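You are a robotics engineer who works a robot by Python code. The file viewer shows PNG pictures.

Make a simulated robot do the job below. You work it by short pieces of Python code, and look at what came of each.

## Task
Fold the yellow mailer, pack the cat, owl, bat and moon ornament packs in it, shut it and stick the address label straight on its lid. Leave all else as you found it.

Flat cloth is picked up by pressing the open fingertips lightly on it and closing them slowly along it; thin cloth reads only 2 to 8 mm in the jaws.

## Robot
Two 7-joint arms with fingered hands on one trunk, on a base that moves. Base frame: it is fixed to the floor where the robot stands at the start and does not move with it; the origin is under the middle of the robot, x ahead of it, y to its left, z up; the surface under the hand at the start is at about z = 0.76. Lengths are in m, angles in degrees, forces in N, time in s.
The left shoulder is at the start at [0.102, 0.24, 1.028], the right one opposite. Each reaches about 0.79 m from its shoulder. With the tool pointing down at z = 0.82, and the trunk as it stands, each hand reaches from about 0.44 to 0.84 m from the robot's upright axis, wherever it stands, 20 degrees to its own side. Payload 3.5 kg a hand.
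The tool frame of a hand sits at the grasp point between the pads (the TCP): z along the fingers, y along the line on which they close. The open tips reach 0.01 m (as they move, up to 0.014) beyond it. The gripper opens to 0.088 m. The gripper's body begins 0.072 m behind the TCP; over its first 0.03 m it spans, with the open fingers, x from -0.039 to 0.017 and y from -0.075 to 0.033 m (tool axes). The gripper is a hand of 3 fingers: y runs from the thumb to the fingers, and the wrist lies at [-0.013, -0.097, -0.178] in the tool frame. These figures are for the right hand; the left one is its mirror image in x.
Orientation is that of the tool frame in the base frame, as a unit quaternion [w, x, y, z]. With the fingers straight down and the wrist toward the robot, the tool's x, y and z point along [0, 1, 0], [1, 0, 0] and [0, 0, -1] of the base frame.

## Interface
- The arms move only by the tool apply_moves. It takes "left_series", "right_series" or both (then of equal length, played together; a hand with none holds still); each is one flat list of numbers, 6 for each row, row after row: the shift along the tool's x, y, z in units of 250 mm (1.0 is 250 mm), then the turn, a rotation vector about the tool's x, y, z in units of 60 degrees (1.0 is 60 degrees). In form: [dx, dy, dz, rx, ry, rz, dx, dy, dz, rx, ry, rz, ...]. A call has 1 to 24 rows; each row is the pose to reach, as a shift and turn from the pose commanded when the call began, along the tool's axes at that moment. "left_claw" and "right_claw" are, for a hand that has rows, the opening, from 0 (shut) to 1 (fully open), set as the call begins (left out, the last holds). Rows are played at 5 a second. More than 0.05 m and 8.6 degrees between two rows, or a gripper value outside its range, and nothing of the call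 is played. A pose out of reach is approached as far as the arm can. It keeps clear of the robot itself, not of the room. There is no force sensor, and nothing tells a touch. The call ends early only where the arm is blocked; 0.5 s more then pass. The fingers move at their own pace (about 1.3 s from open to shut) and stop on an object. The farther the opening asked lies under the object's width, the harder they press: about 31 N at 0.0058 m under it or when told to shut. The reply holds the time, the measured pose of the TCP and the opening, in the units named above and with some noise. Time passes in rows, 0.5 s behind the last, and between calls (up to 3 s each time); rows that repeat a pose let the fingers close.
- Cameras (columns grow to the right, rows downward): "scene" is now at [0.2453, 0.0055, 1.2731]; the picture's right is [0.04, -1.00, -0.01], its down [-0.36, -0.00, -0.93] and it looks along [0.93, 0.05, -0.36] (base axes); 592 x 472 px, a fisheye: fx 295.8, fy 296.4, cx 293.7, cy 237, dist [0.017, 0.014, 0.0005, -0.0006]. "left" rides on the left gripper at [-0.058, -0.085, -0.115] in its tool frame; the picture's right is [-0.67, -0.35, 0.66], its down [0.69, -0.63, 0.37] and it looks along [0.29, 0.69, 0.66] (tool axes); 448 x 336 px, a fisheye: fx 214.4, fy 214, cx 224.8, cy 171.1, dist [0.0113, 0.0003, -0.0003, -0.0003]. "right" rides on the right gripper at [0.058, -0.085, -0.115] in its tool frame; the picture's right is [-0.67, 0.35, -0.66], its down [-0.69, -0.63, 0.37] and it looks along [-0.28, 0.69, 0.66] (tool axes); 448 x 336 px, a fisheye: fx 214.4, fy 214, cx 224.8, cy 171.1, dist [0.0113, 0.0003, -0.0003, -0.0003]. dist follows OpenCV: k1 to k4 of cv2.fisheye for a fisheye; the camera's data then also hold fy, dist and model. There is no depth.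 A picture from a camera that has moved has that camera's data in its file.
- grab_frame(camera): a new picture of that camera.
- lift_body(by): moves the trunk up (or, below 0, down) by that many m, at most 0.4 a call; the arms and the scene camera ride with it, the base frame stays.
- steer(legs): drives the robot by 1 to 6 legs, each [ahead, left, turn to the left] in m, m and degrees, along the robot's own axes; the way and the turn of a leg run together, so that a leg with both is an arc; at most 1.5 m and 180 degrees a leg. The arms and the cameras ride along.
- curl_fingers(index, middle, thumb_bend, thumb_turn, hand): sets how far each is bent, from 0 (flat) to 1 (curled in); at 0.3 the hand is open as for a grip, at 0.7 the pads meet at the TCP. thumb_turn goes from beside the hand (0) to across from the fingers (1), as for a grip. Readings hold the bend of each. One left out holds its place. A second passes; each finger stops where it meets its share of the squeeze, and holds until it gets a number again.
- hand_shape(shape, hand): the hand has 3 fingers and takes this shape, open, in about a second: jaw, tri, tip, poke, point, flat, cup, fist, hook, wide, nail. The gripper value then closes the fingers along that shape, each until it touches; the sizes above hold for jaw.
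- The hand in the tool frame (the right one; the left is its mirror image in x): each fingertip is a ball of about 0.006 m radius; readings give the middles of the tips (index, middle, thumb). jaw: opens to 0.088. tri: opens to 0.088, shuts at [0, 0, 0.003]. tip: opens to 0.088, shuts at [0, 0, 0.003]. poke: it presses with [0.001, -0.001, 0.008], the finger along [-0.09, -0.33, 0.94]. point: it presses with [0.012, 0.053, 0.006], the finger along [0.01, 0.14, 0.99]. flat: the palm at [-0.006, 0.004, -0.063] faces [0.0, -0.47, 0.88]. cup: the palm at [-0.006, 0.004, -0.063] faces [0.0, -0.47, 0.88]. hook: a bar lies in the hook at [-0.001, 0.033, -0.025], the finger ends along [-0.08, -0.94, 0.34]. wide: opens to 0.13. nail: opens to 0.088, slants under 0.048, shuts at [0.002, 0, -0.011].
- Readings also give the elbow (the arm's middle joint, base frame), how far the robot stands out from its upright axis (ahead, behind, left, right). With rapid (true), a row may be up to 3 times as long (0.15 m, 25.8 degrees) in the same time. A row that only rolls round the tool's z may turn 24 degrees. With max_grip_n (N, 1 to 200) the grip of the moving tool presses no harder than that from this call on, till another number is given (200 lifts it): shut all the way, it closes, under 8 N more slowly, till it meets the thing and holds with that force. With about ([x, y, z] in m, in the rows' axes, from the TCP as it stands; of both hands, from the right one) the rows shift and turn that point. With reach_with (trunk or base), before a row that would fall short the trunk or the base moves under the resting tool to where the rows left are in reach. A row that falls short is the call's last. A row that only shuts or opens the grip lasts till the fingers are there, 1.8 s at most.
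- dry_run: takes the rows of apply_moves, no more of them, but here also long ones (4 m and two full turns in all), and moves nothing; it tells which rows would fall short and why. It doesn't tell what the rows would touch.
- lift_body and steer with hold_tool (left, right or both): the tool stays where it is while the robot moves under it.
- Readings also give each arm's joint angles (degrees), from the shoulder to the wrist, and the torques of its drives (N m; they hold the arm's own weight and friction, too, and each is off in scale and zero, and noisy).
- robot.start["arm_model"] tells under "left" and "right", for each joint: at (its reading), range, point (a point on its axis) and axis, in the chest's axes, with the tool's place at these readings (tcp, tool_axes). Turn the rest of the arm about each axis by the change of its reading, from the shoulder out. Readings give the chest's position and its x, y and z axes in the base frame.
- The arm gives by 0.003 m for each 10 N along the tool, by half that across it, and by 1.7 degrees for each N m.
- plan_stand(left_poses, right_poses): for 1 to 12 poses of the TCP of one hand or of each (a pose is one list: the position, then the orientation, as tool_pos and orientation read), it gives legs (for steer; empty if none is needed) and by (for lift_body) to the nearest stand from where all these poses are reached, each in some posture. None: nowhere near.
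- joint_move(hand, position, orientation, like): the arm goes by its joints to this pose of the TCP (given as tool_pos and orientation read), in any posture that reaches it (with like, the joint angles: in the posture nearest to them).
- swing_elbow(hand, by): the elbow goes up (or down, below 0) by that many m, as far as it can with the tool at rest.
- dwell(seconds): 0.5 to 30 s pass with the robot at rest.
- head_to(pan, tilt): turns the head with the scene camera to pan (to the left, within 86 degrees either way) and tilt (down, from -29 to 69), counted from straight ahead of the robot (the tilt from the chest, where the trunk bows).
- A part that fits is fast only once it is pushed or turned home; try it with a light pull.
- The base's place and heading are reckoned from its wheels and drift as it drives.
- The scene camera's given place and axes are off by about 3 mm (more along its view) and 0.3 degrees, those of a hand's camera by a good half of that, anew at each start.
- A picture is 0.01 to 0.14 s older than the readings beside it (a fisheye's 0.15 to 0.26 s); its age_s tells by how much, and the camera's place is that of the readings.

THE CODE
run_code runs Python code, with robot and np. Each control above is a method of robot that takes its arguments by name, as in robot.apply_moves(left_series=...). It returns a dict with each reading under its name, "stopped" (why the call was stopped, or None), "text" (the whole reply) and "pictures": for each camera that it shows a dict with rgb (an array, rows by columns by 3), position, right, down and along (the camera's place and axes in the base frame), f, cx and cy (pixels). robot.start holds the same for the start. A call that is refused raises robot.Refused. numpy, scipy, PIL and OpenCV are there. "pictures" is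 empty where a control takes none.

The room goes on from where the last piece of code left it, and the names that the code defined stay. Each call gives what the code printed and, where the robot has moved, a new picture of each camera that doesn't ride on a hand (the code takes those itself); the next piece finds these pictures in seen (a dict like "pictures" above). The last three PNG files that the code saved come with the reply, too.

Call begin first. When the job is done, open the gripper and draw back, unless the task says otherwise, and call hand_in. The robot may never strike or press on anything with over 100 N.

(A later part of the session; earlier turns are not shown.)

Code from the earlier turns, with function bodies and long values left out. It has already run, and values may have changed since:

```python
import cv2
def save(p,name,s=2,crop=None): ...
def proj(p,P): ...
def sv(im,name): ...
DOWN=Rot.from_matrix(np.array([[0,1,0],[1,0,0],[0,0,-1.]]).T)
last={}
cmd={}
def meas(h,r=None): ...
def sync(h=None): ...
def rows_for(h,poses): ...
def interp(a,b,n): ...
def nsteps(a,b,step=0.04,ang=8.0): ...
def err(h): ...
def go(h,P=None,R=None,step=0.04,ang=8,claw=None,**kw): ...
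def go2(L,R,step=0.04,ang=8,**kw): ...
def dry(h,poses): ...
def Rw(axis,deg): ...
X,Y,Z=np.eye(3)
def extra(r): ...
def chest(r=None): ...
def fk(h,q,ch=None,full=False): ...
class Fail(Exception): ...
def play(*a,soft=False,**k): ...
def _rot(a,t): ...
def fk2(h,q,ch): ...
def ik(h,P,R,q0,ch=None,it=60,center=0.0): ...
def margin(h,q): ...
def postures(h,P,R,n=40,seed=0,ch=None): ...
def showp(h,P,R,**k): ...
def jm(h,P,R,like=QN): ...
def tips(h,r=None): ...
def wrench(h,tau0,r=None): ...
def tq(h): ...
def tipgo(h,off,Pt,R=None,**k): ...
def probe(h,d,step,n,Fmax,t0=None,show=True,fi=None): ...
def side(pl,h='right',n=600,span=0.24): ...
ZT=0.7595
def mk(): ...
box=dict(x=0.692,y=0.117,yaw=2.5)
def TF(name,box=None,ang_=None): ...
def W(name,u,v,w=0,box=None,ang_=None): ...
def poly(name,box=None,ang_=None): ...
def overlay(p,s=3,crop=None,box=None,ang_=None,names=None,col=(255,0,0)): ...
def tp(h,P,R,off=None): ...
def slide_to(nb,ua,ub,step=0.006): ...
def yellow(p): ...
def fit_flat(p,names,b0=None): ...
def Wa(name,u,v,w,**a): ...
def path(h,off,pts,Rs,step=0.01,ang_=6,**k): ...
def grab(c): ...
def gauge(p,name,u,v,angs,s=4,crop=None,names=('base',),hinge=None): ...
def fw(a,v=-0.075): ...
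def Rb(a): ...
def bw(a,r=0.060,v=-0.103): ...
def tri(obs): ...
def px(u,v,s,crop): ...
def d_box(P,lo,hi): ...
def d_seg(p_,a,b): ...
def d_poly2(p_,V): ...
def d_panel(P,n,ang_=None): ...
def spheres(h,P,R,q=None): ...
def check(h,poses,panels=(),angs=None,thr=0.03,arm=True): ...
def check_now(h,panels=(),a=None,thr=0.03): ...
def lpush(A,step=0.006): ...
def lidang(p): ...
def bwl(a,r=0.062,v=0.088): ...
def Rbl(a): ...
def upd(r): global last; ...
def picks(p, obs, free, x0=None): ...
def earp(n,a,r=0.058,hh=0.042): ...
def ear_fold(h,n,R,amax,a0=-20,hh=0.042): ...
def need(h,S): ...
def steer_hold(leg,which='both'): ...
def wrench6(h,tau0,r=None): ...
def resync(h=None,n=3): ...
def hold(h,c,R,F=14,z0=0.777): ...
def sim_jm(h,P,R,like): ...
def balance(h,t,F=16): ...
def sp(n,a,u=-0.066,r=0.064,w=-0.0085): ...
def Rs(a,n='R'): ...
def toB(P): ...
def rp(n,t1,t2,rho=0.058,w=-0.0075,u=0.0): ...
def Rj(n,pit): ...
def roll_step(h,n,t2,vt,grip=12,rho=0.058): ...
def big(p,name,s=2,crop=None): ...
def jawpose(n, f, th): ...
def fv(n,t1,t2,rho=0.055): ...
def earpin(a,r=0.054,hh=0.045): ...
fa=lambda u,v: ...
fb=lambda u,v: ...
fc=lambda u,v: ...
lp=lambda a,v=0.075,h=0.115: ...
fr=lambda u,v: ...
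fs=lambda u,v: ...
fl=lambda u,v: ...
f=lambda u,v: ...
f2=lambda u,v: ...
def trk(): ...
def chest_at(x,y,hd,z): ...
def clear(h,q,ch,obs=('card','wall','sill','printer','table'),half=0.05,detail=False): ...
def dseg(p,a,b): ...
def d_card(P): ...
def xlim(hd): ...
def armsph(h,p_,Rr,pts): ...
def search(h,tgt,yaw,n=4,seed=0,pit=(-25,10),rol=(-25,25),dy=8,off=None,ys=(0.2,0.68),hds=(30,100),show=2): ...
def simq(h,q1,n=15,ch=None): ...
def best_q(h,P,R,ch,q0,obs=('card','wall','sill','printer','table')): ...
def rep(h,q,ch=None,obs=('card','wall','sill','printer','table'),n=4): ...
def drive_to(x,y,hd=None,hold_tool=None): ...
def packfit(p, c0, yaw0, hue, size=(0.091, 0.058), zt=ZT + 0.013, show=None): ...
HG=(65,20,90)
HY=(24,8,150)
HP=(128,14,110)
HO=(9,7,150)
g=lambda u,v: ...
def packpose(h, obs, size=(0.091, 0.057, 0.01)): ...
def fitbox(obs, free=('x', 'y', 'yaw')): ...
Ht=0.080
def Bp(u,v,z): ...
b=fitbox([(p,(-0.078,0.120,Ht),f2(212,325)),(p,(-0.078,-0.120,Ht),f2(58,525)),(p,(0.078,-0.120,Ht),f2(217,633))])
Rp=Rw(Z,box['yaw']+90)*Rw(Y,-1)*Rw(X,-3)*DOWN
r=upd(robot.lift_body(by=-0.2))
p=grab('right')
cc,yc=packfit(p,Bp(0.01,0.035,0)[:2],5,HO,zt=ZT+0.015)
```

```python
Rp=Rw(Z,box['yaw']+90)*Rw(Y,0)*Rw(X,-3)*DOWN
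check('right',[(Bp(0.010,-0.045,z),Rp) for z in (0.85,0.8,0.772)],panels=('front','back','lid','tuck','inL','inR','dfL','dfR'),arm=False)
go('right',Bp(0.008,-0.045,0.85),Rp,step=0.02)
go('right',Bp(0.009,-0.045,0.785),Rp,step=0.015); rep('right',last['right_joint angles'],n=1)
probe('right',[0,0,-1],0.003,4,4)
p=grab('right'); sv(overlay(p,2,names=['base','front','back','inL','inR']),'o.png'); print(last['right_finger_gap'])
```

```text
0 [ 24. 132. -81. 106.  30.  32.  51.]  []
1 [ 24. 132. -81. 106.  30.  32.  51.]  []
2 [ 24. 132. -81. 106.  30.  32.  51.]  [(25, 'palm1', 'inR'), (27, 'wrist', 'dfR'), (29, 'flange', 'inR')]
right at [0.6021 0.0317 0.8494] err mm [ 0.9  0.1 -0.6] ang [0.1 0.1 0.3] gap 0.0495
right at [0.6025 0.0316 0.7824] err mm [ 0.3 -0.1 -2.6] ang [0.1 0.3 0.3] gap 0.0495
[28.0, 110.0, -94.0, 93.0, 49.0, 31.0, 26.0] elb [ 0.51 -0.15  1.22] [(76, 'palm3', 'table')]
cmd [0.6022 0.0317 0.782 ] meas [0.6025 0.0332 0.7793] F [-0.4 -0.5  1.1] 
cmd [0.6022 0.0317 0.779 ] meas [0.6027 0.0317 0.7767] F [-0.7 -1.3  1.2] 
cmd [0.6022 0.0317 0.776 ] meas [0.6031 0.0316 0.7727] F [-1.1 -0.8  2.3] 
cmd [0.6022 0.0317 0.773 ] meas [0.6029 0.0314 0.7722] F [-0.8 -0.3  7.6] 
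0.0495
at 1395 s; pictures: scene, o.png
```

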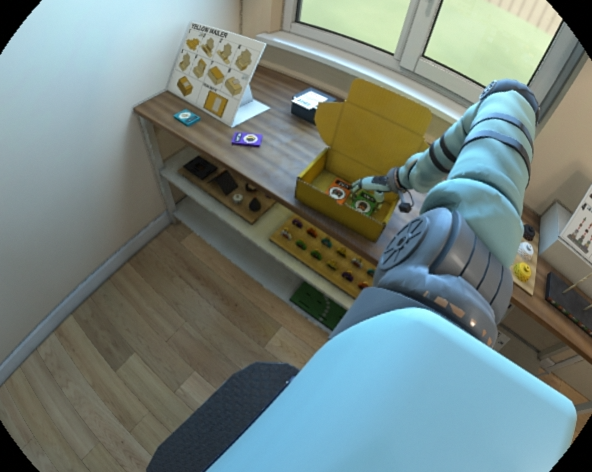

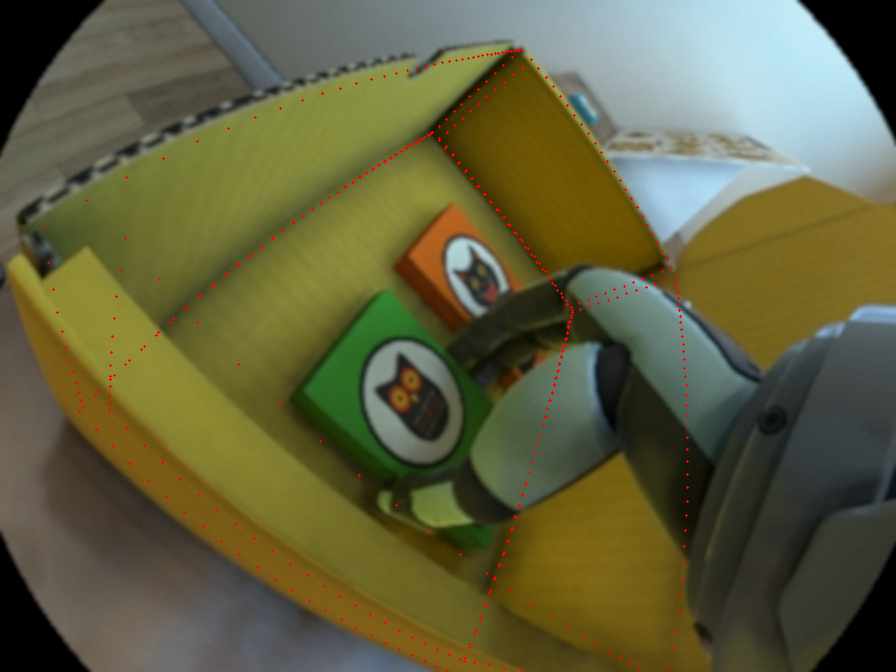

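```python
go('right',cmd['right'][0]+[0,0,0.0015],verbose=False)
play(R=[cmd['right']]*3,rc=0.74)
go('right',cmd['right'][0]+[0,0,0.02],step=0.01)
go('right',Bp(0.0,-0.04,0.93),step=0.03)
p=grab('right'); sv(overlay(p,2,names=['base','front','back','inL','inR']),'o.png')
cc,yc=packfit(p,Bp(0.01,-0.045,0)[:2],5,HG,zt=ZT+0.015); print(toB(np.r_[cc,ZT]))
Tb=np.array([0.99,-0.175,0.7695])
for yaw in (90,-90):
  Ro=Rw(Z,yaw)*Rw(Y,-2)*Rw(X,-3)*DOWN
  for bx,by,hd,cz in [(0.225,-0.5,86,1.15),(0.225,-0.6,86,1.12),(0.2,-0.2,0,1.04),(0.2,-0.1,0,1.04),(0.2,-0.3,30,1.08),(0.2,-0.4,50,1.08)]:
    if yaw<0: continue
    ch=chest_at(bx,by,hd,cz); print(bx,by,hd,cz,end=' ')
    q,e=best_q('right',Tb,Ro,ch,np.array([20,84,-55,51,1,35,45.])); print('  ',round(e,3),end=' '); rep('right',q,ch,n=2,obs=('card','wall','sill','printer'))
```

```text
right at [0.6022 0.0308 0.7742] err mm [-0.  -0.9 -0.3] ang [-0.   0.1  0.2] gap 0.0617
right at [0.6036 0.0295 0.7929] err mm [ 1.4 -2.2 -1.6] ang [0.1 0.1 0.1] gap 0.066
right at [0.5926 0.0363 0.9262] err mm [-0.2  0.4 -3.8] ang [0.1 0.1 0.1] gap 0.0662
pack [0.6021 0.0326] 5.0 [0.0898, 0.0575]
[ 0.00889675 -0.04408259 -0.0017    ]
0.225 -0.5 86 1.15    0.001 [35.0, 70.0, -74.0, 11.0, -20.0, 64.0, 72.0] elb [ 0.74 -0.36  1.04] [(-14, 'wrist', 'sill'), (-3, 'link7', 'sill')]
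0.225 -0.6 86 1.12    0.17 [50.0, 69.0, -80.0, 11.0, -26.0, 57.0, 84.0] elb [ 0.73 -0.41  1.03] [(7, 'wrist', 'sill'), (17, 'link7', 'sill')]
0.2 -0.2 0 1.04    0.815 [99.0, 11.0, -78.0, 11.0, -66.0, 61.0, 79.0] elb [ 0.61 -0.36  0.99] [(94, 'wrist', 'sill'), (99, 'link7', 'sill')]
0.2 -0.1 0 1.04    0.692 [97.0, 19.0, -82.0, 11.0, -63.0, 70.0, 69.0] elb [ 0.61 -0.31  1.  ] [(80, 'wrist', 'sill'), (85, 'link7', 'sill')]
0.2 -0.3 30 1.08    0.313 [83.0, 34.0, -67.0, 11.0, -73.0, 67.0, 79.0] elb [ 0.68 -0.37  1.01] [(27, 'wrist', 'sill'), (35, 'link7', 'sill')]
0.2 -0.4 50 1.08    0.083 [77.0, 49.0, -77.0, 11.0, -56.0, 69.0, 80.0] elb [ 0.72 -0.38  1.01] [(-3, 'wrist', 'sill'), (7, 'link7', 'sill')]
at 1402 s; pictures: scene, o.png
```

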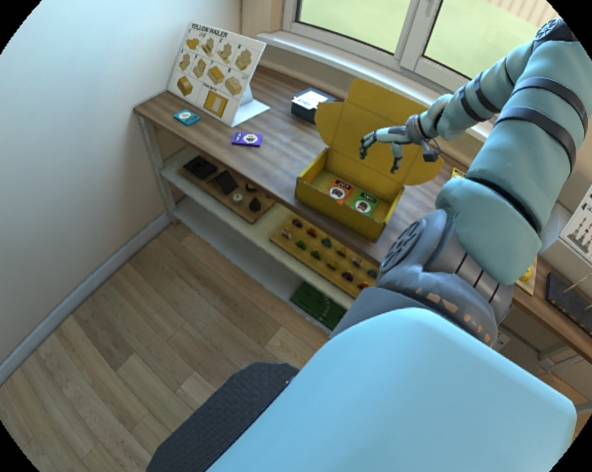

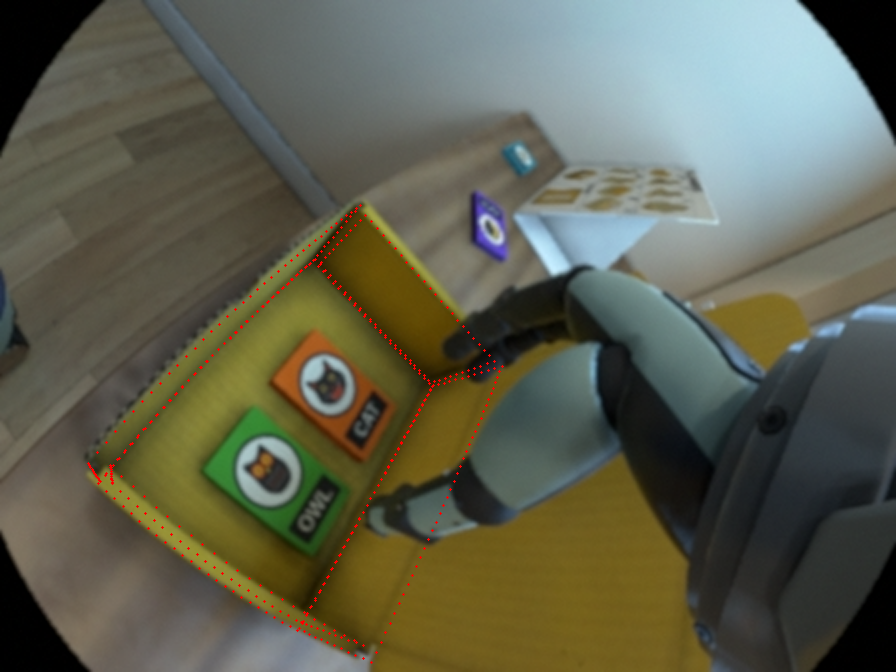

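```python
r=upd(robot.lift_body(by=0.2)); print(r['stopped'],r['chest position']); sync('right'); sync('left')
for rol in (-14,-20):
  Ro=Rw(Z,90)*Rw(Y,-2)*Rw(X,rol)*DOWN
  for bx,by,hd,cz in [(0.225,-0.5,86,1.15),(0.225,-0.42,86,1.15),(0.225,-0.35,86,1.15),(0.225,-0.42,86,1.1)]:
    ch=chest_at(bx,by,hd,cz); print(rol,bx,by,hd,cz,end=' ')
    q,e=best_q('right',Tb,Ro,ch,np.array([20,84,-55,51,1,35,45.])); print('  ',round(e,3),end=' '); rep('right',q,ch,n=2,obs=('card','wall','sill','printer'))
drive_to(-0.03,-0.45)
upd(robot.head_to(pan=-60,tilt=45))
ps=grab('scene'); save(ps,'s.png',2)
p=grab('right'); save(p,'r.png',2)
```

```text
None [-0.0301, -0.2232, 1.3473]
-14 0.225 -0.5 86 1.15    0.0 [28.0, 86.0, -71.0, 47.0, -3.0, 30.0, 73.0] elb [ 0.77 -0.41  1.11] [(17, 'wrist', 'sill'), (26, 'link7', 'sill')]
-14 0.225 -0.42 86 1.15    0.0 [6.0, 92.0, -58.0, 58.0, 16.0, 30.0, 54.0] elb [ 0.77 -0.38  1.13] [(17, 'wrist', 'sill'), (26, 'link7', 'sill')]
-14 0.225 -0.35 86 1.15    0.0 [-8.0, 96.0, -56.0, 62.0, 34.0, 37.0, 34.0] elb [ 0.77 -0.34  1.15] [(17, 'wrist', 'sill'), (26, 'link7', 'sill')]
-14 0.225 -0.42 86 1.1    0.0 [2.0, 104.0, -60.0, 68.0, 32.0, 33.0, 44.0] elb [ 0.77 -0.37  1.14] [(17, 'wrist', 'sill'), (26, 'link7', 'sill')]
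-20 0.225 -0.5 86 1.15    0.0 [25.0, 88.0, -68.0, 55.0, 4.0, 18.0, 67.0] elb [ 0.77 -0.42  1.11] [(33, 'wrist', 'sill'), (41, 'link7', 'sill')]
-20 0.225 -0.42 86 1.15    0.0 [2.0, 94.0, -54.0, 65.0, 33.0, 21.0, 38.0] elb [ 0.77 -0.39  1.14] [(33, 'wrist', 'sill'), (41, 'link7', 'sill')]
-20 0.225 -0.35 86 1.15    0.0 [-9.0, 98.0, -57.0, 68.0, 54.0, 32.0, 16.0] elb [ 0.77 -0.34  1.16] [(33, 'wrist', 'sill'), (41, 'link7', 'sill')]
-20 0.225 -0.42 86 1.1    0.0 [2.0, 106.0, -60.0, 74.0, 51.0, 27.0, 26.0] elb [ 0.77 -0.36  1.15] [(33, 'wrist', 'sill'), (41, 'link7', 'sill')]
base [-0.0351, -0.4623, 87.4] None {}
at 1414 s; pictures: scene, s.png, r.png
```

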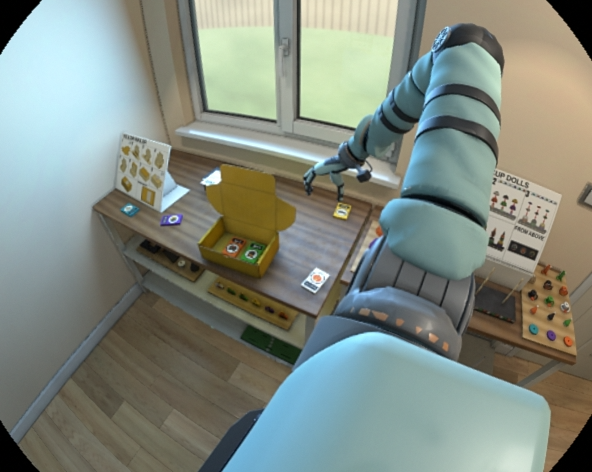

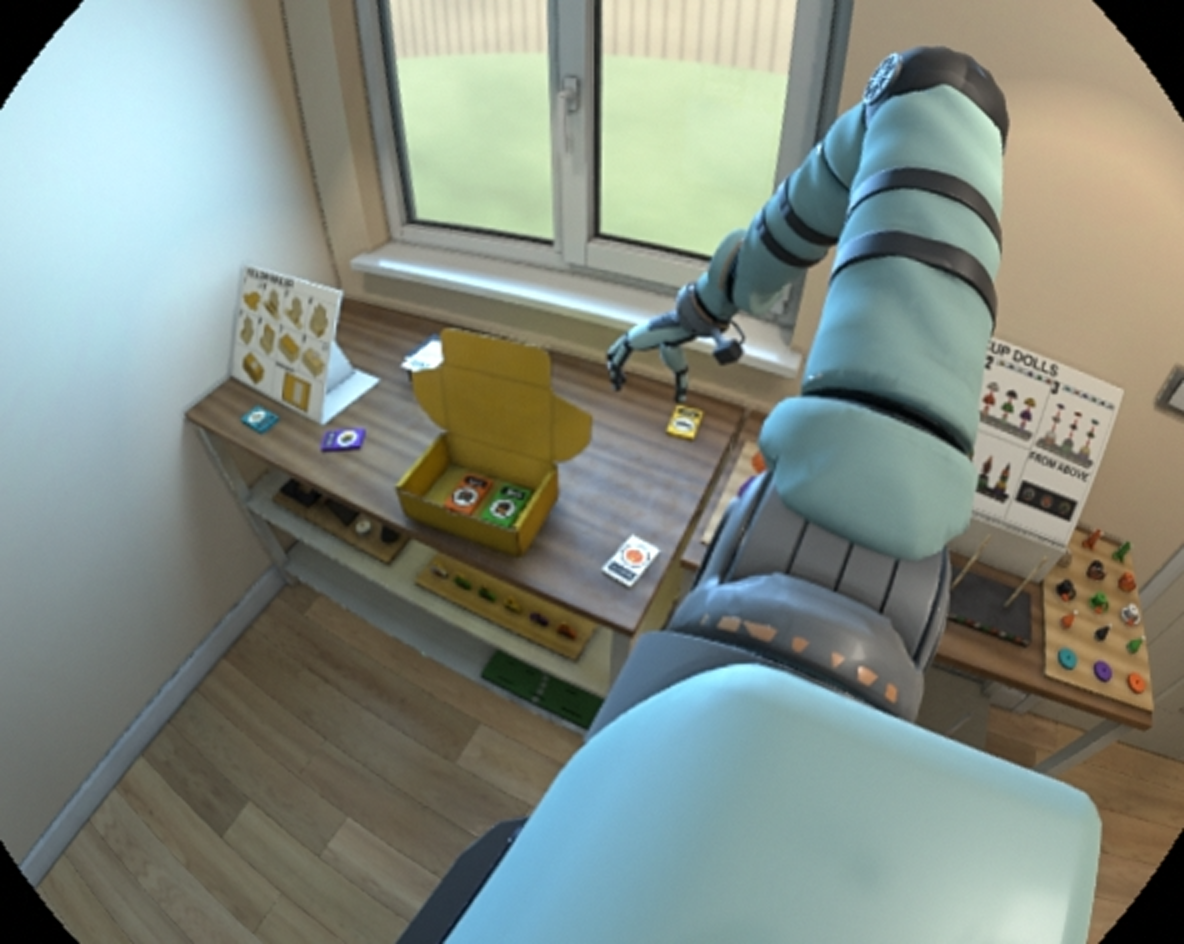

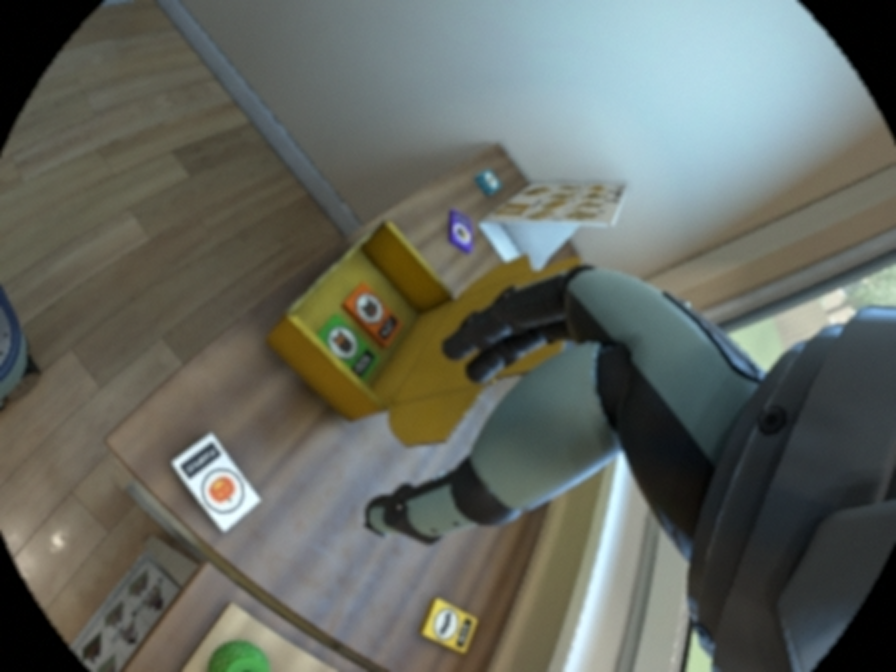

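```python
drive_to(0.225,-0.45)
Ro=Rw(Z,90)*Rw(Y,-1)*Rw(X,-19)*DOWN
go('right',[0.95,-0.19,1.11],Ro,step=0.03); rep('right',last['right_joint angles'])
r=upd(robot.lift_body(by=-0.2)); print(r['stopped'],r['chest position']); sync('right'); sync('left'); print(meas('right')[0]); rep('right',last['right_joint angles'])
p=grab('right'); save(p,'r.png',2); cb,yb=packfit(p,Tb[:2],0,HY,show='o.png')
```

```text
base [0.2281, -0.4502, 87.7] None {}
right at [ 0.9483 -0.1895  1.1104] err mm [-1.7  0.5  0.4] ang [0.  0.1 0.2] gap 0.0662
[-2.0, 118.0, -54.0, 87.0, 23.0, 14.0, 65.0] elb [ 0.75 -0.45  1.47] [(185, 'wrist', 'wall'), (195, 'link7', 'wall'), (201, 'flange', 'wall'), (204, 'palm3', 'wall')]
None [0.2301, -0.4368, 1.1455]
[ 0.9486 -0.1895  0.9124]
[15.0, 125.0, -74.0, 92.0, 49.0, 22.0, 36.0] elb [ 0.74 -0.4   1.29] [(105, 'palm3', 'sill'), (116, 'palm2', 'sill'), (126, 'palm1', 'sill'), (132, 'flange', 'sill')]
pack [ 0.9764 -0.1753] 5.4 [0.0954, 0.0554]
at 1424 s; pictures: scene, r.png, o.png
```

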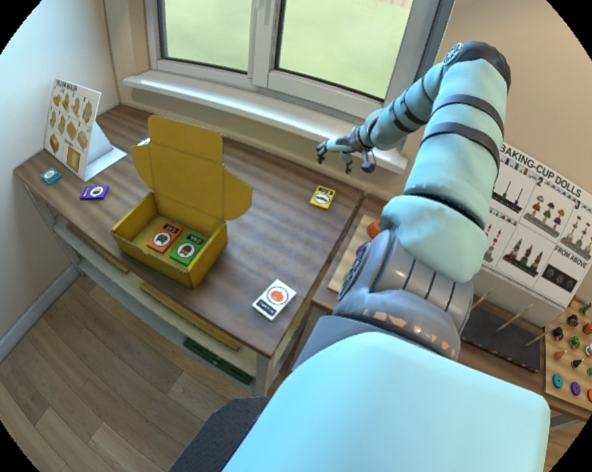

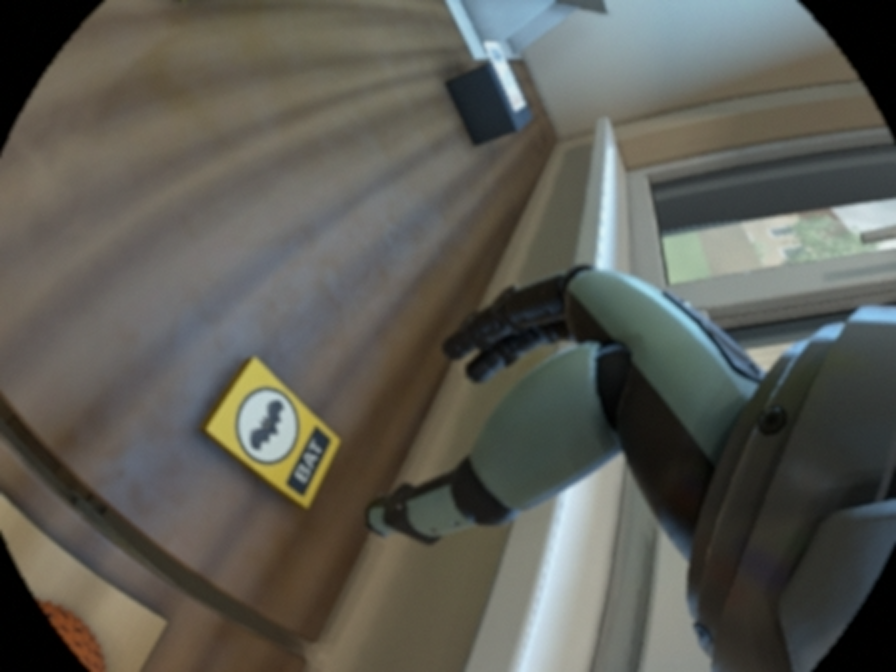

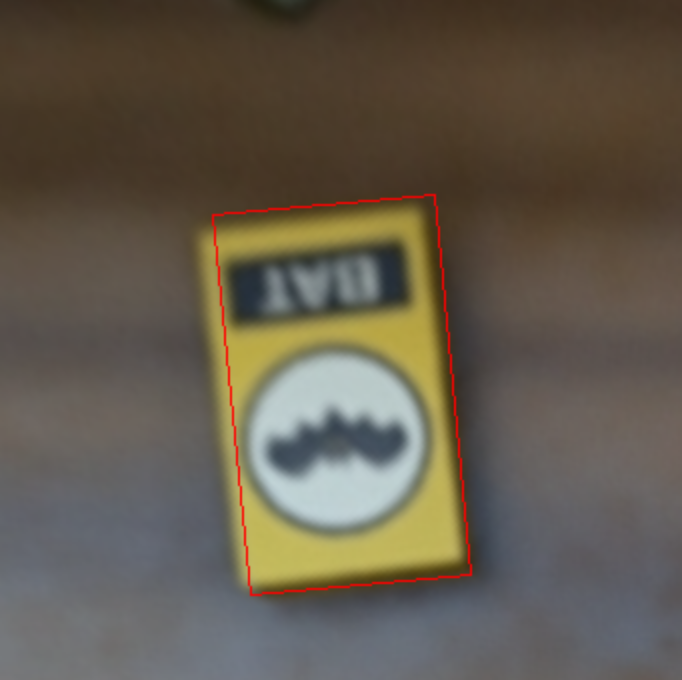

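```python
Ro=Rw(Z,96.5)*Rw(Y,0)*Rw(X,-15)*DOWN
go('right',[0.965,-0.174,0.85],Ro,step=0.02,claw=0.8); rep('right',last['right_joint angles'])
go('right',[0.9775,-0.1715,0.80],Ro,step=0.015); rep('right',last['right_joint angles'])
p=grab('right'); save(p,'r.png',2)
def packover(p,c,yaw,zt=ZT+0.0105,s=3,crop=None):
    im=p['rgb']; cr=crop or (0,0,im.shape[1],im.shape[0])
    im=cv2.resize(im[cr[1]:cr[3],cr[0]:cr[2]],None,fx=s,fy=s,interpolation=cv2.INTER_CUBIC).copy()
    V=[np.r_[c[:2],zt]+Rw(Z,yaw).apply([a*0.0455,b*0.0285,0]) for a,b in ((1,1),(1,-1),(-1,-1),(-1,1))]
    for i in range(4):
        for q in (proj(p,np.linspace(V[i],V[(i+1)%4],15))-cr[:2]+0.5)*s-0.5: cv2.circle(im,(int(round(q[0])),int(round(q[1]))),1,(255,0,0),-1)
    return im
sv(packover(p,[0.9775,-0.1715],6.5,s=4,crop=(90,120,290,320)),'o.png')
```

```text
right at [ 0.9651 -0.1726  0.8482] err mm [ 0.1  1.4 -1.8] ang [-0.3 -0.5 -0.2] gap 0.0717
[9.0, 110.0, -64.0, 76.0, 23.0, 29.0, 51.0] elb [ 0.76 -0.39  1.22] [(68, 'palm3', 'sill'), (69, 'palm2', 'sill'), (71, 'flange', 'sill'), (72, 'palm1', 'sill')]
right at [ 0.9774 -0.1719  0.7968] err mm [-0.1 -0.4 -3.2] ang [-0.5 -0.3 -0.2] gap 0.0717
[10.0, 100.0, -64.0, 66.0, 17.0, 29.0, 52.0] elb [ 0.77 -0.39  1.17] [(37, 'wrist', 'sill'), (40, 'link7', 'sill'), (44, 'flange', 'sill'), (57, 'palm2', 'sill')]
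at 1428 s; pictures: scene, r.png, o.png
```

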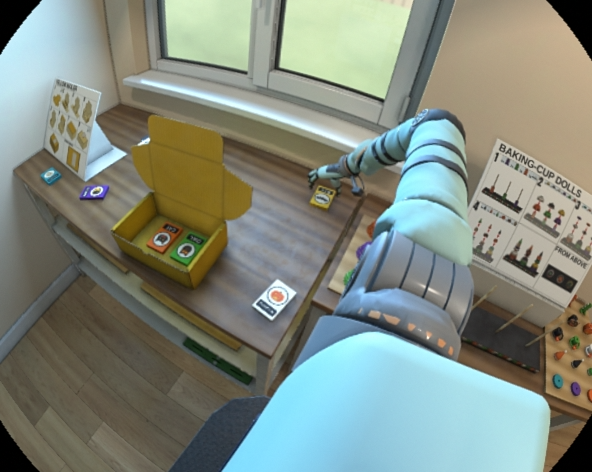

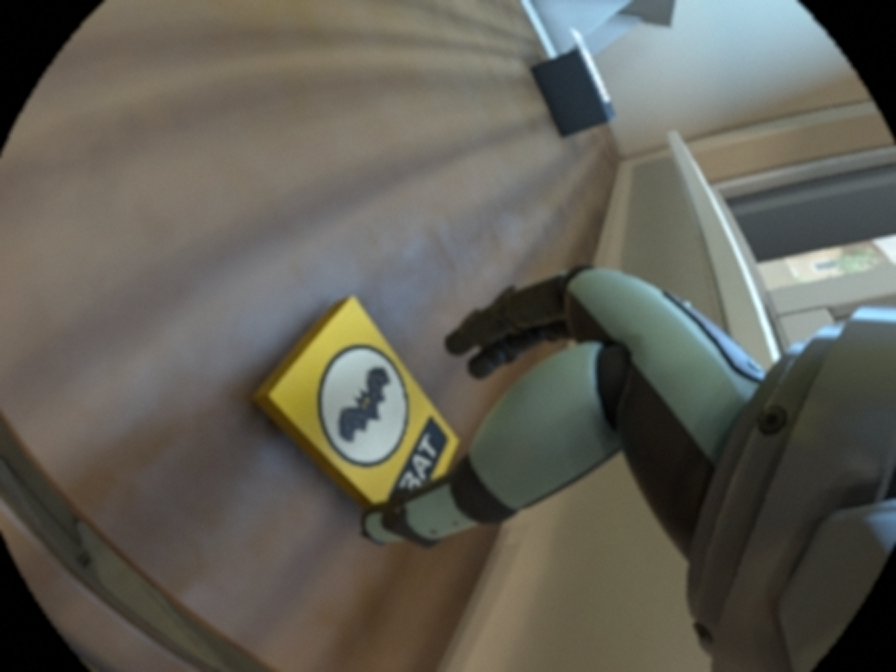

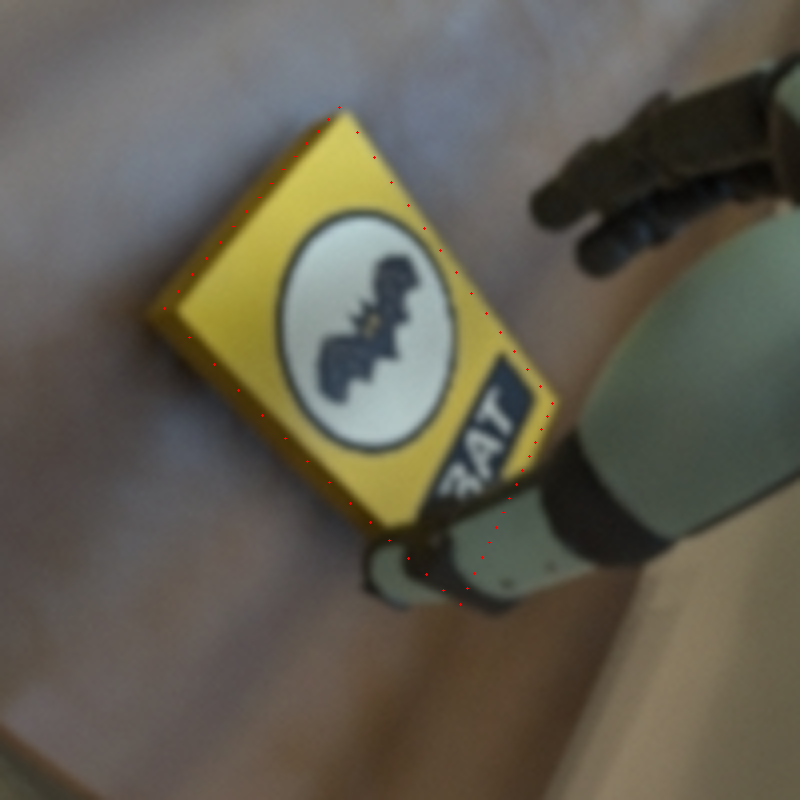

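```python
go('right',[0.978,-0.1705,0.779],Ro,step=0.012); rep('right',last['right_joint angles'])
probe('right',[0,0,-1],0.002,6,4); print(tips('right').round(4))
go('right',cmd['right'][0]+[0,0,0.0007],verbose=False)
play(R=[cmd['right']]*5,rc=0.5,max_grip_n=14)
go('right',cmd['right'][0]+[-0.003,0,0.024],step=0.005)
p=grab('right'); save(p,'r.png',2); print(last['right_finger_gap'],last['right_fingertips'])
```

```text
right at [ 0.9778 -0.1721  0.7782] err mm [-0.2 -1.6 -0.8] ang [-0.4 -0.5 -0.1] gap 0.0717
[11.0, 97.0, -64.0, 63.0, 16.0, 29.0, 52.0] elb [ 0.78 -0.39  1.15] [(26, 'wrist', 'sill'), (34, 'link7', 'sill'), (43, 'flange', 'sill'), (56, 'palm1', 'sill')]
cmd [ 0.978  -0.1705  0.777 ] meas [ 0.9779 -0.1712  0.7753] F [-1.3 -1.4  2. ] 
cmd [ 0.978  -0.1705  0.775 ] meas [ 0.9782 -0.1703  0.7736] F [-0.7 -0.9  1.6] 
cmd [ 0.978  -0.1705  0.773 ] meas [ 0.9782 -0.1707  0.7705] F [-1.4 -1.8  2.6] 
cmd [ 0.978  -0.1705  0.771 ] meas [ 0.9785 -0.1702  0.7716] F [-2.5 -2.8  4.9] 
[[ 0.9704 -0.1297  0.766 ]
 [ 0.9835 -0.1278  0.771 ]
 [ 0.984  -0.212   0.7686]]
right at [ 0.9787 -0.1696  0.7724] err mm [0.7 0.9 0.7] ang [-0.3 -0.6 -0.2] gap 0.0511
right at [ 0.9748 -0.1708  0.7936] err mm [-0.2 -0.3 -2.1] ang [-0.3 -0.6 -0.2] gap 0.0507
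0.0507 [[0.0047, 0.0296, 0.0027], [-0.0089, 0.0306, 0.0037], [-0.0004, -0.0321, 0.0026]]
at 1438 s; pictures: scene, r.png
```

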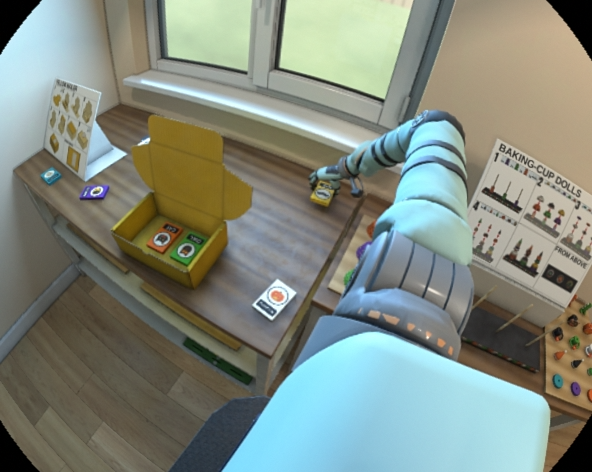

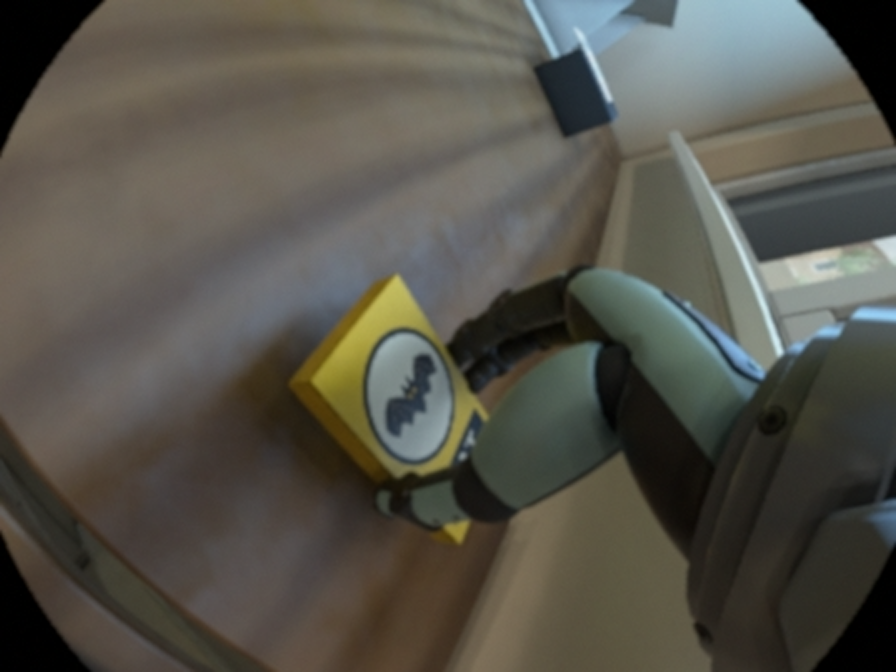

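```python
upd(robot.dwell(seconds=2)); p=grab('right'); c=(135,120,265,285); save(p,'r.png',6,c); print(last['right_finger_gap'])
pc,pR=packpose('right',[(p,(1,-1,1),f2(308,385)),(p,(1,-1,-1),f2(289,383)),(p,(1,1,1),f2(399,275)),(p,(1,1,-1),f2(380,280)),(p,(-1,-1,1),f2(460,543)),(p,(-1,-1,-1),f2(435,537))])
for t in last['right_fingertips']: print(pR.inv().apply(np.array(t)-pc).round(4))
```

```text
0.0496
centre in tool [0.0017 0.0053 0.0079] rot [-3.  15.3 -0.2] res 1.6 normal(world) [ 0.004 -0.044  0.999] long [-0.993 -0.121 -0.001]
[ 0.004   0.0245 -0.003 ]
[-0.0098  0.0254 -0.0051]
[-0.0002 -0.0371 -0.0076]
at 1442 s; pictures: scene, r.png
```

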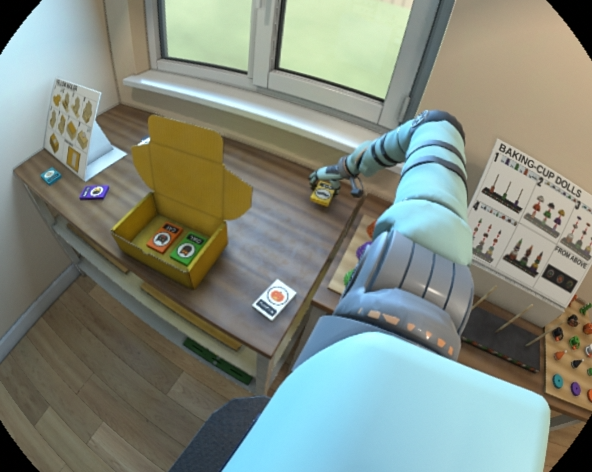

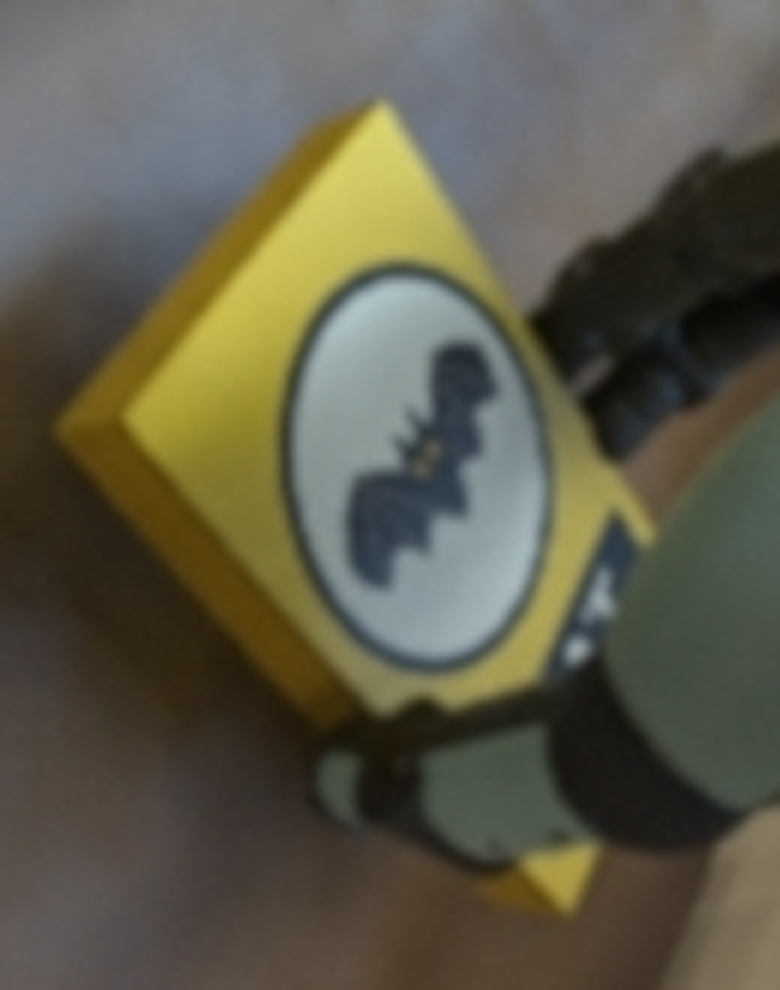

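```python
go('right',[0.94,-0.19,0.85],step=0.012)
go('right',[0.84,-0.215,0.91],Rw(Z,95)*Rw(X,-12)*DOWN,step=0.015); rep('right',last['right_joint angles'])
assert last['right_finger_gap']>0.046
drive_to(-0.03,-0.45); print(meas('right')[0],last['right_finger_gap'])
drive_to(-0.03,-0.2); print(meas('right')[0],last['right_finger_gap'])
p=grab('right'); sv(overlay(p,2,names=['base','front','back','inL','inR']),'o.png')
```

```text
right at [ 0.9386 -0.19    0.8505] err mm [-1.4  0.   0.5] ang [-0.3 -0.6 -0.2] gap 0.0488
right at [ 0.8379 -0.2167  0.9101] err mm [-2.1 -1.7  0.1] ang [-0.5 -0.3 -0.2] gap 0.0497
[11.0, 136.0, -74.0, 115.0, 68.0, 26.0, 15.0] elb [ 0.7  -0.4   1.33] [(199, 'palm3', 'sill'), (201, 'palm3', 'table'), (203, 'palm2', 'sill'), (206, 'flange', 'sill')]
base [-0.0309, -0.4501, 87.9] None {}
[ 0.5731 -0.2125  0.9103] 0.0498
base [-0.0337, -0.1965, 87.9] None {}
[0.5741 0.0406 0.909 ] 0.0498
at 1453 s; pictures: scene, o.png
```

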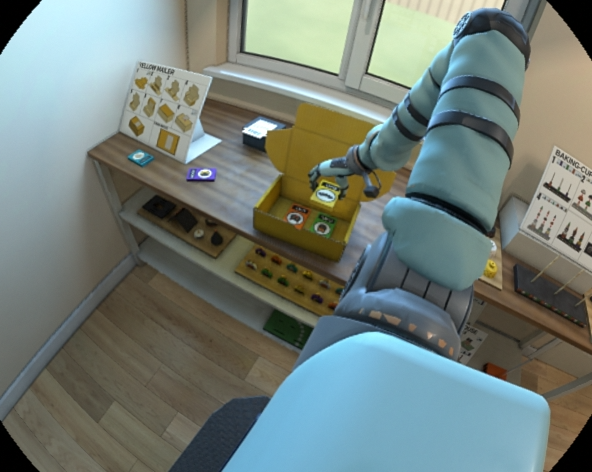

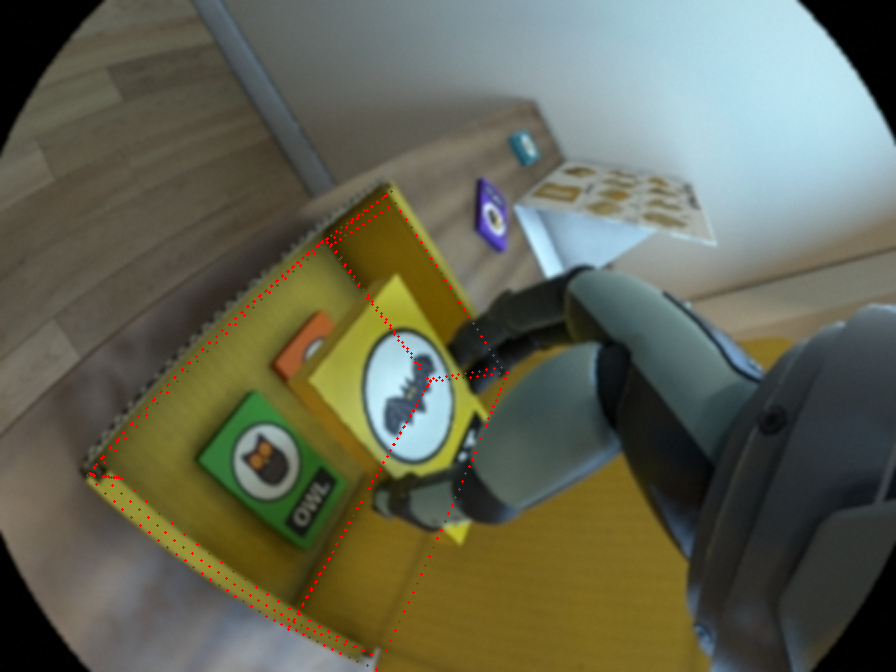

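```python
cc,yc=packfit(p,Bp(0.01,-0.045,0)[:2],5,HG,zt=ZT+0.015)
old=Bp(0.0089,-0.0441,0)[:2]; print(cc-old); box['x']+=cc[0]-old[0]; box['y']+=cc[1]-old[1]; box['yaw']=yc-0.3
Rp=Rw(Z,box['yaw']+90)*Rw(Y,0)*Rw(X,-13)*DOWN
check('right',[(Bp(0.010,-0.045,z),Rp) for z in (0.85,0.8,0.783)],panels=('front','back','lid','tuck','inL','inR','dfL','dfR'),arm=False)
go('right',Bp(0.008,-0.046,0.85),Rp,step=0.02)
go('right',Bp(0.009,-0.046,0.797),Rp,step=0.015); rep('right',last['right_joint angles'],n=1)
probe('right',[0,0,-1],0.0025,6,4)
p=grab('right'); sv(overlay(p,2,names=['base','front','back','inL','inR']),'o.png'); print(last['right_finger_gap'])
```

```text
pack [0.5976 0.0326] 4.8 [0.0908, 0.0569]
[-4.41477815e-03  8.06906791e-05]
0 [ 11. 136. -74. 115.  68.  26.  15.]  []
1 [ 11. 136. -74. 115.  68.  26.  15.]  []
2 [ 11. 136. -74. 115.  68.  26.  15.]  []
right at [0.5976 0.0293 0.8503] err mm [ 0.9 -1.3  0.3] ang [0.  0.  0.4] gap 0.0498
right at [0.6002 0.0299 0.7966] err mm [ 2.5 -0.8 -0.4] ang [0.  0.  0.2] gap 0.0498
[14.0, 115.0, -80.0, 102.0, 82.0, 27.0, -7.0] elb [ 0.5  -0.15  1.24] [(90, 'palm3', 'table')]
cmd [0.5977 0.0307 0.7945] meas [0.5987 0.0294 0.7955] F [-0.1  0.4  0.1] 
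cmd [0.5977 0.0307 0.792 ] meas [0.5984 0.0301 0.7936] F [-1.9 -1.8  3.9] 
cmd [0.5977 0.0307 0.7895] meas [0.5982 0.0291 0.7917] F [-1.  -1.4  2.6] 
cmd [0.5977 0.0307 0.787 ] meas [0.5979 0.0305 0.7882] F [-0.7 -0.8  1.8] 
cmd [0.5977 0.0307 0.7845] meas [0.5977 0.0303 0.7859] F [ 0.9 -1.5  4.5] 
0.0498
at 1461 s; pictures: scene, o.png
```

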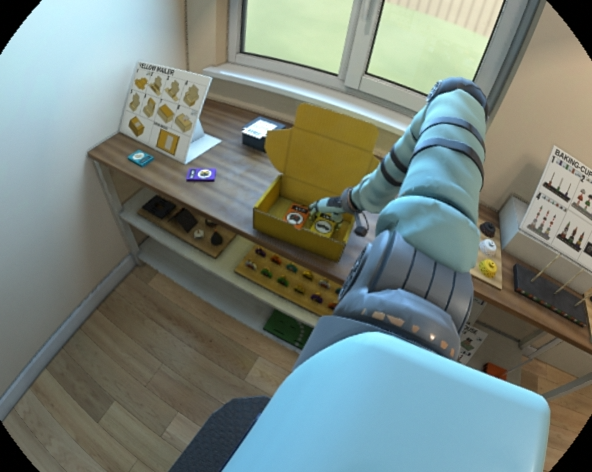

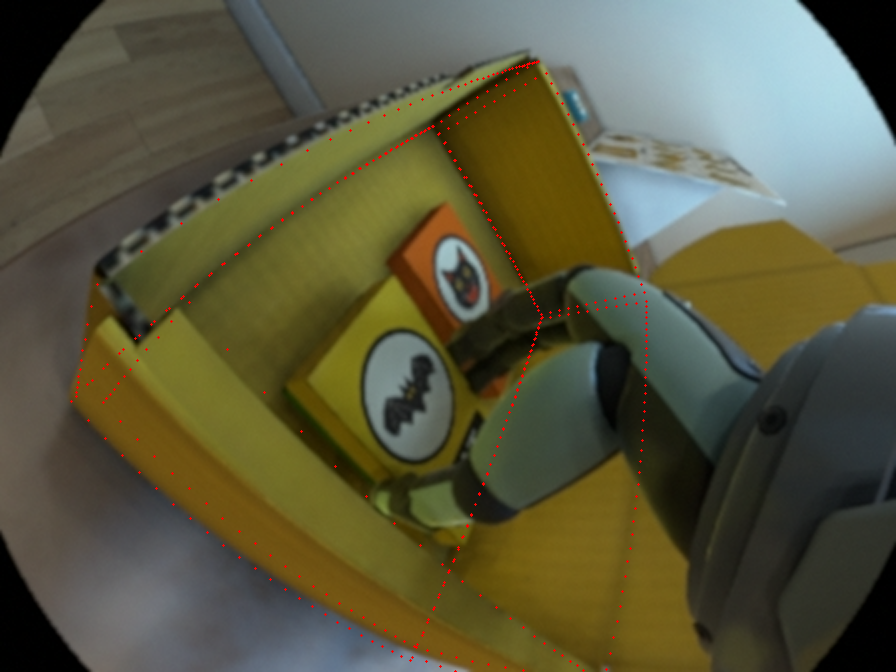

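```python
play(R=[cmd['right']]*3,rc=0.74)
go('right',cmd['right'][0]+[0,0,0.02],step=0.01)
go('right',Bp(-0.01,-0.04,0.93),step=0.03)
p=grab('right'); sv(overlay(p,2,names=['base','front','back','inL','inR']),'o.png')
go('right',[0.56,0.05,0.93],Rw(Z,80)*Rw(X,-3)*DOWN,step=0.03)
Tm=np.array([0.595,0.45,0.7695]); Rm_=Rw(Z,30)*DOWN
for bx,by in [(-0.03,0.1),(-0.03,0.2),(-0.1,0.2),(-0.1,0.3)]:
    ch=chest_at(bx,by,87,1.15); q,e=best_q('right',Tm,Rm_,ch,np.array(last['right_joint angles'])); print(bx,by,round(e,3),end=' '); rep('right',q,ch,n=2,obs=('card','wall','sill','printer'))
```

```text
right at [0.598  0.0315 0.7854] err mm [0.3 0.8 0.9] ang [0.  0.  0.2] gap 0.0665
right at [0.5969 0.0293 0.8057] err mm [-0.8 -1.4  1.2] ang [ 0.  -0.1  0.4] gap 0.0665
right at [0.581 0.032 0.931] err mm [ 2.7 -3.2  1. ] ang [-0.1 -0.1  0.3] gap 0.0665
right at [0.5596 0.0483 0.93  ] err mm [-0.4 -1.7  0. ] ang [-0.2 -0.1 -0.2] gap 0.0664
-0.03 0.1 0.0 [15.0, 91.0, -46.0, 95.0, 51.0, -54.0, 115.0] elb [0.51 0.17 1.13] [(64, 'palm3', 'card'), (89, 'palm2', 'card')]
-0.03 0.2 0.0 [2.0, 105.0, -53.0, 107.0, 30.0, -43.0, 141.0] elb [0.51 0.25 1.2 ] [(64, 'palm3', 'card'), (89, 'palm2', 'card')]
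-0.1 0.2 0.0 [-0.0, 102.0, -50.0, 92.0, 35.0, -28.0, 125.0] elb [0.44 0.24 1.18] [(64, 'palm3', 'card'), (89, 'palm2', 'card')]
-0.1 0.3 0.0 [5.0, 110.0, -77.0, 99.0, 153.0, 27.0, -15.0] elb [0.44 0.34 1.22] [(64, 'palm3', 'card'), (89, 'palm2', 'card')]
at 1469 s; pictures: scene, o.png
```

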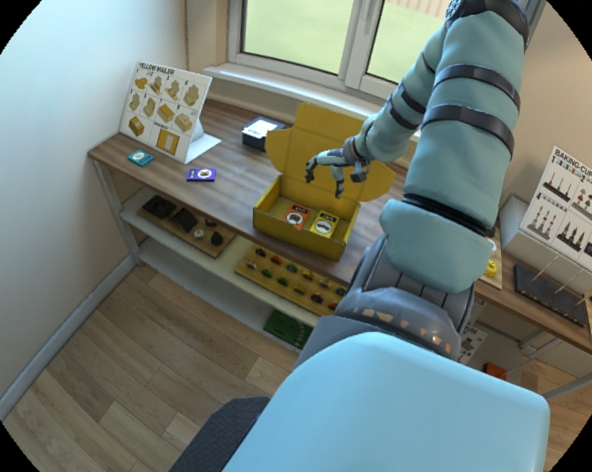

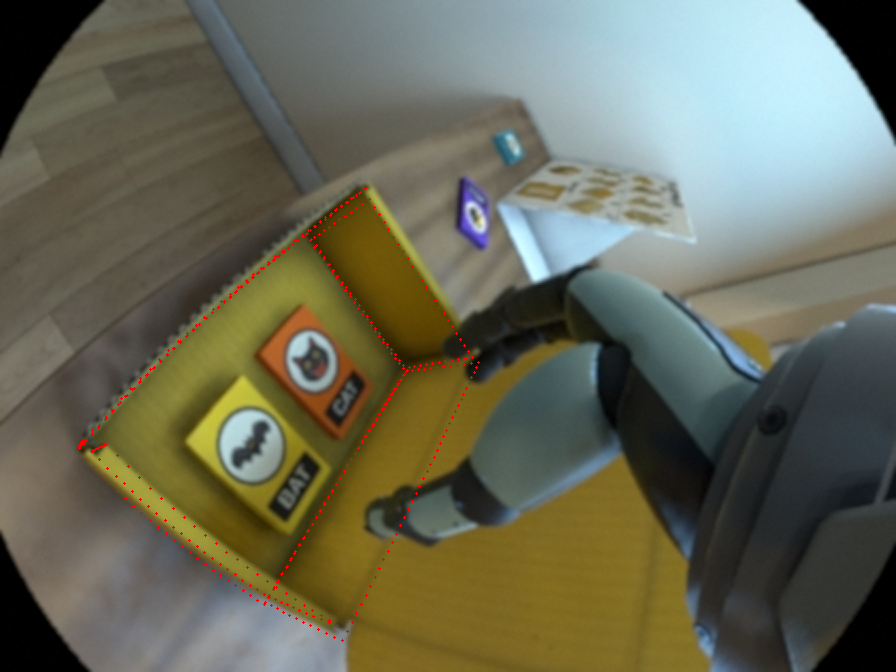

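```python
drive_to(-0.06,0.15); print(meas('right')[0])
go('right',[0.575,0.43,0.88],Rw(Z,30)*DOWN,step=0.03); rep('right',last['right_joint angles'])
p=grab('right'); save(p,'r.png',2); cm,ym=packfit(p,Tm[:2],-60,HP,show='o.png')
```

```text
base [-0.0559, 0.159, 88.3] None {}
[0.5386 0.4058 0.9307]
right at [0.5736 0.4293 0.8822] err mm [-1.4 -0.7  2.2] ang [-0.1  0.2  0.1] gap 0.0664
[-36.0, 147.0, -36.0, 114.0, 161.0, 23.0, 11.0] elb [0.38 0.33 1.32] [(130, 'palm3', 'card'), (158, 'palm2', 'card'), (175, 'palm3', 'table'), (189, 'palm1', 'card')]
pack [0.5878 0.4589] -56.9 [0.09, 0.0585]
at 1476 s; pictures: scene, r.png, o.png
```

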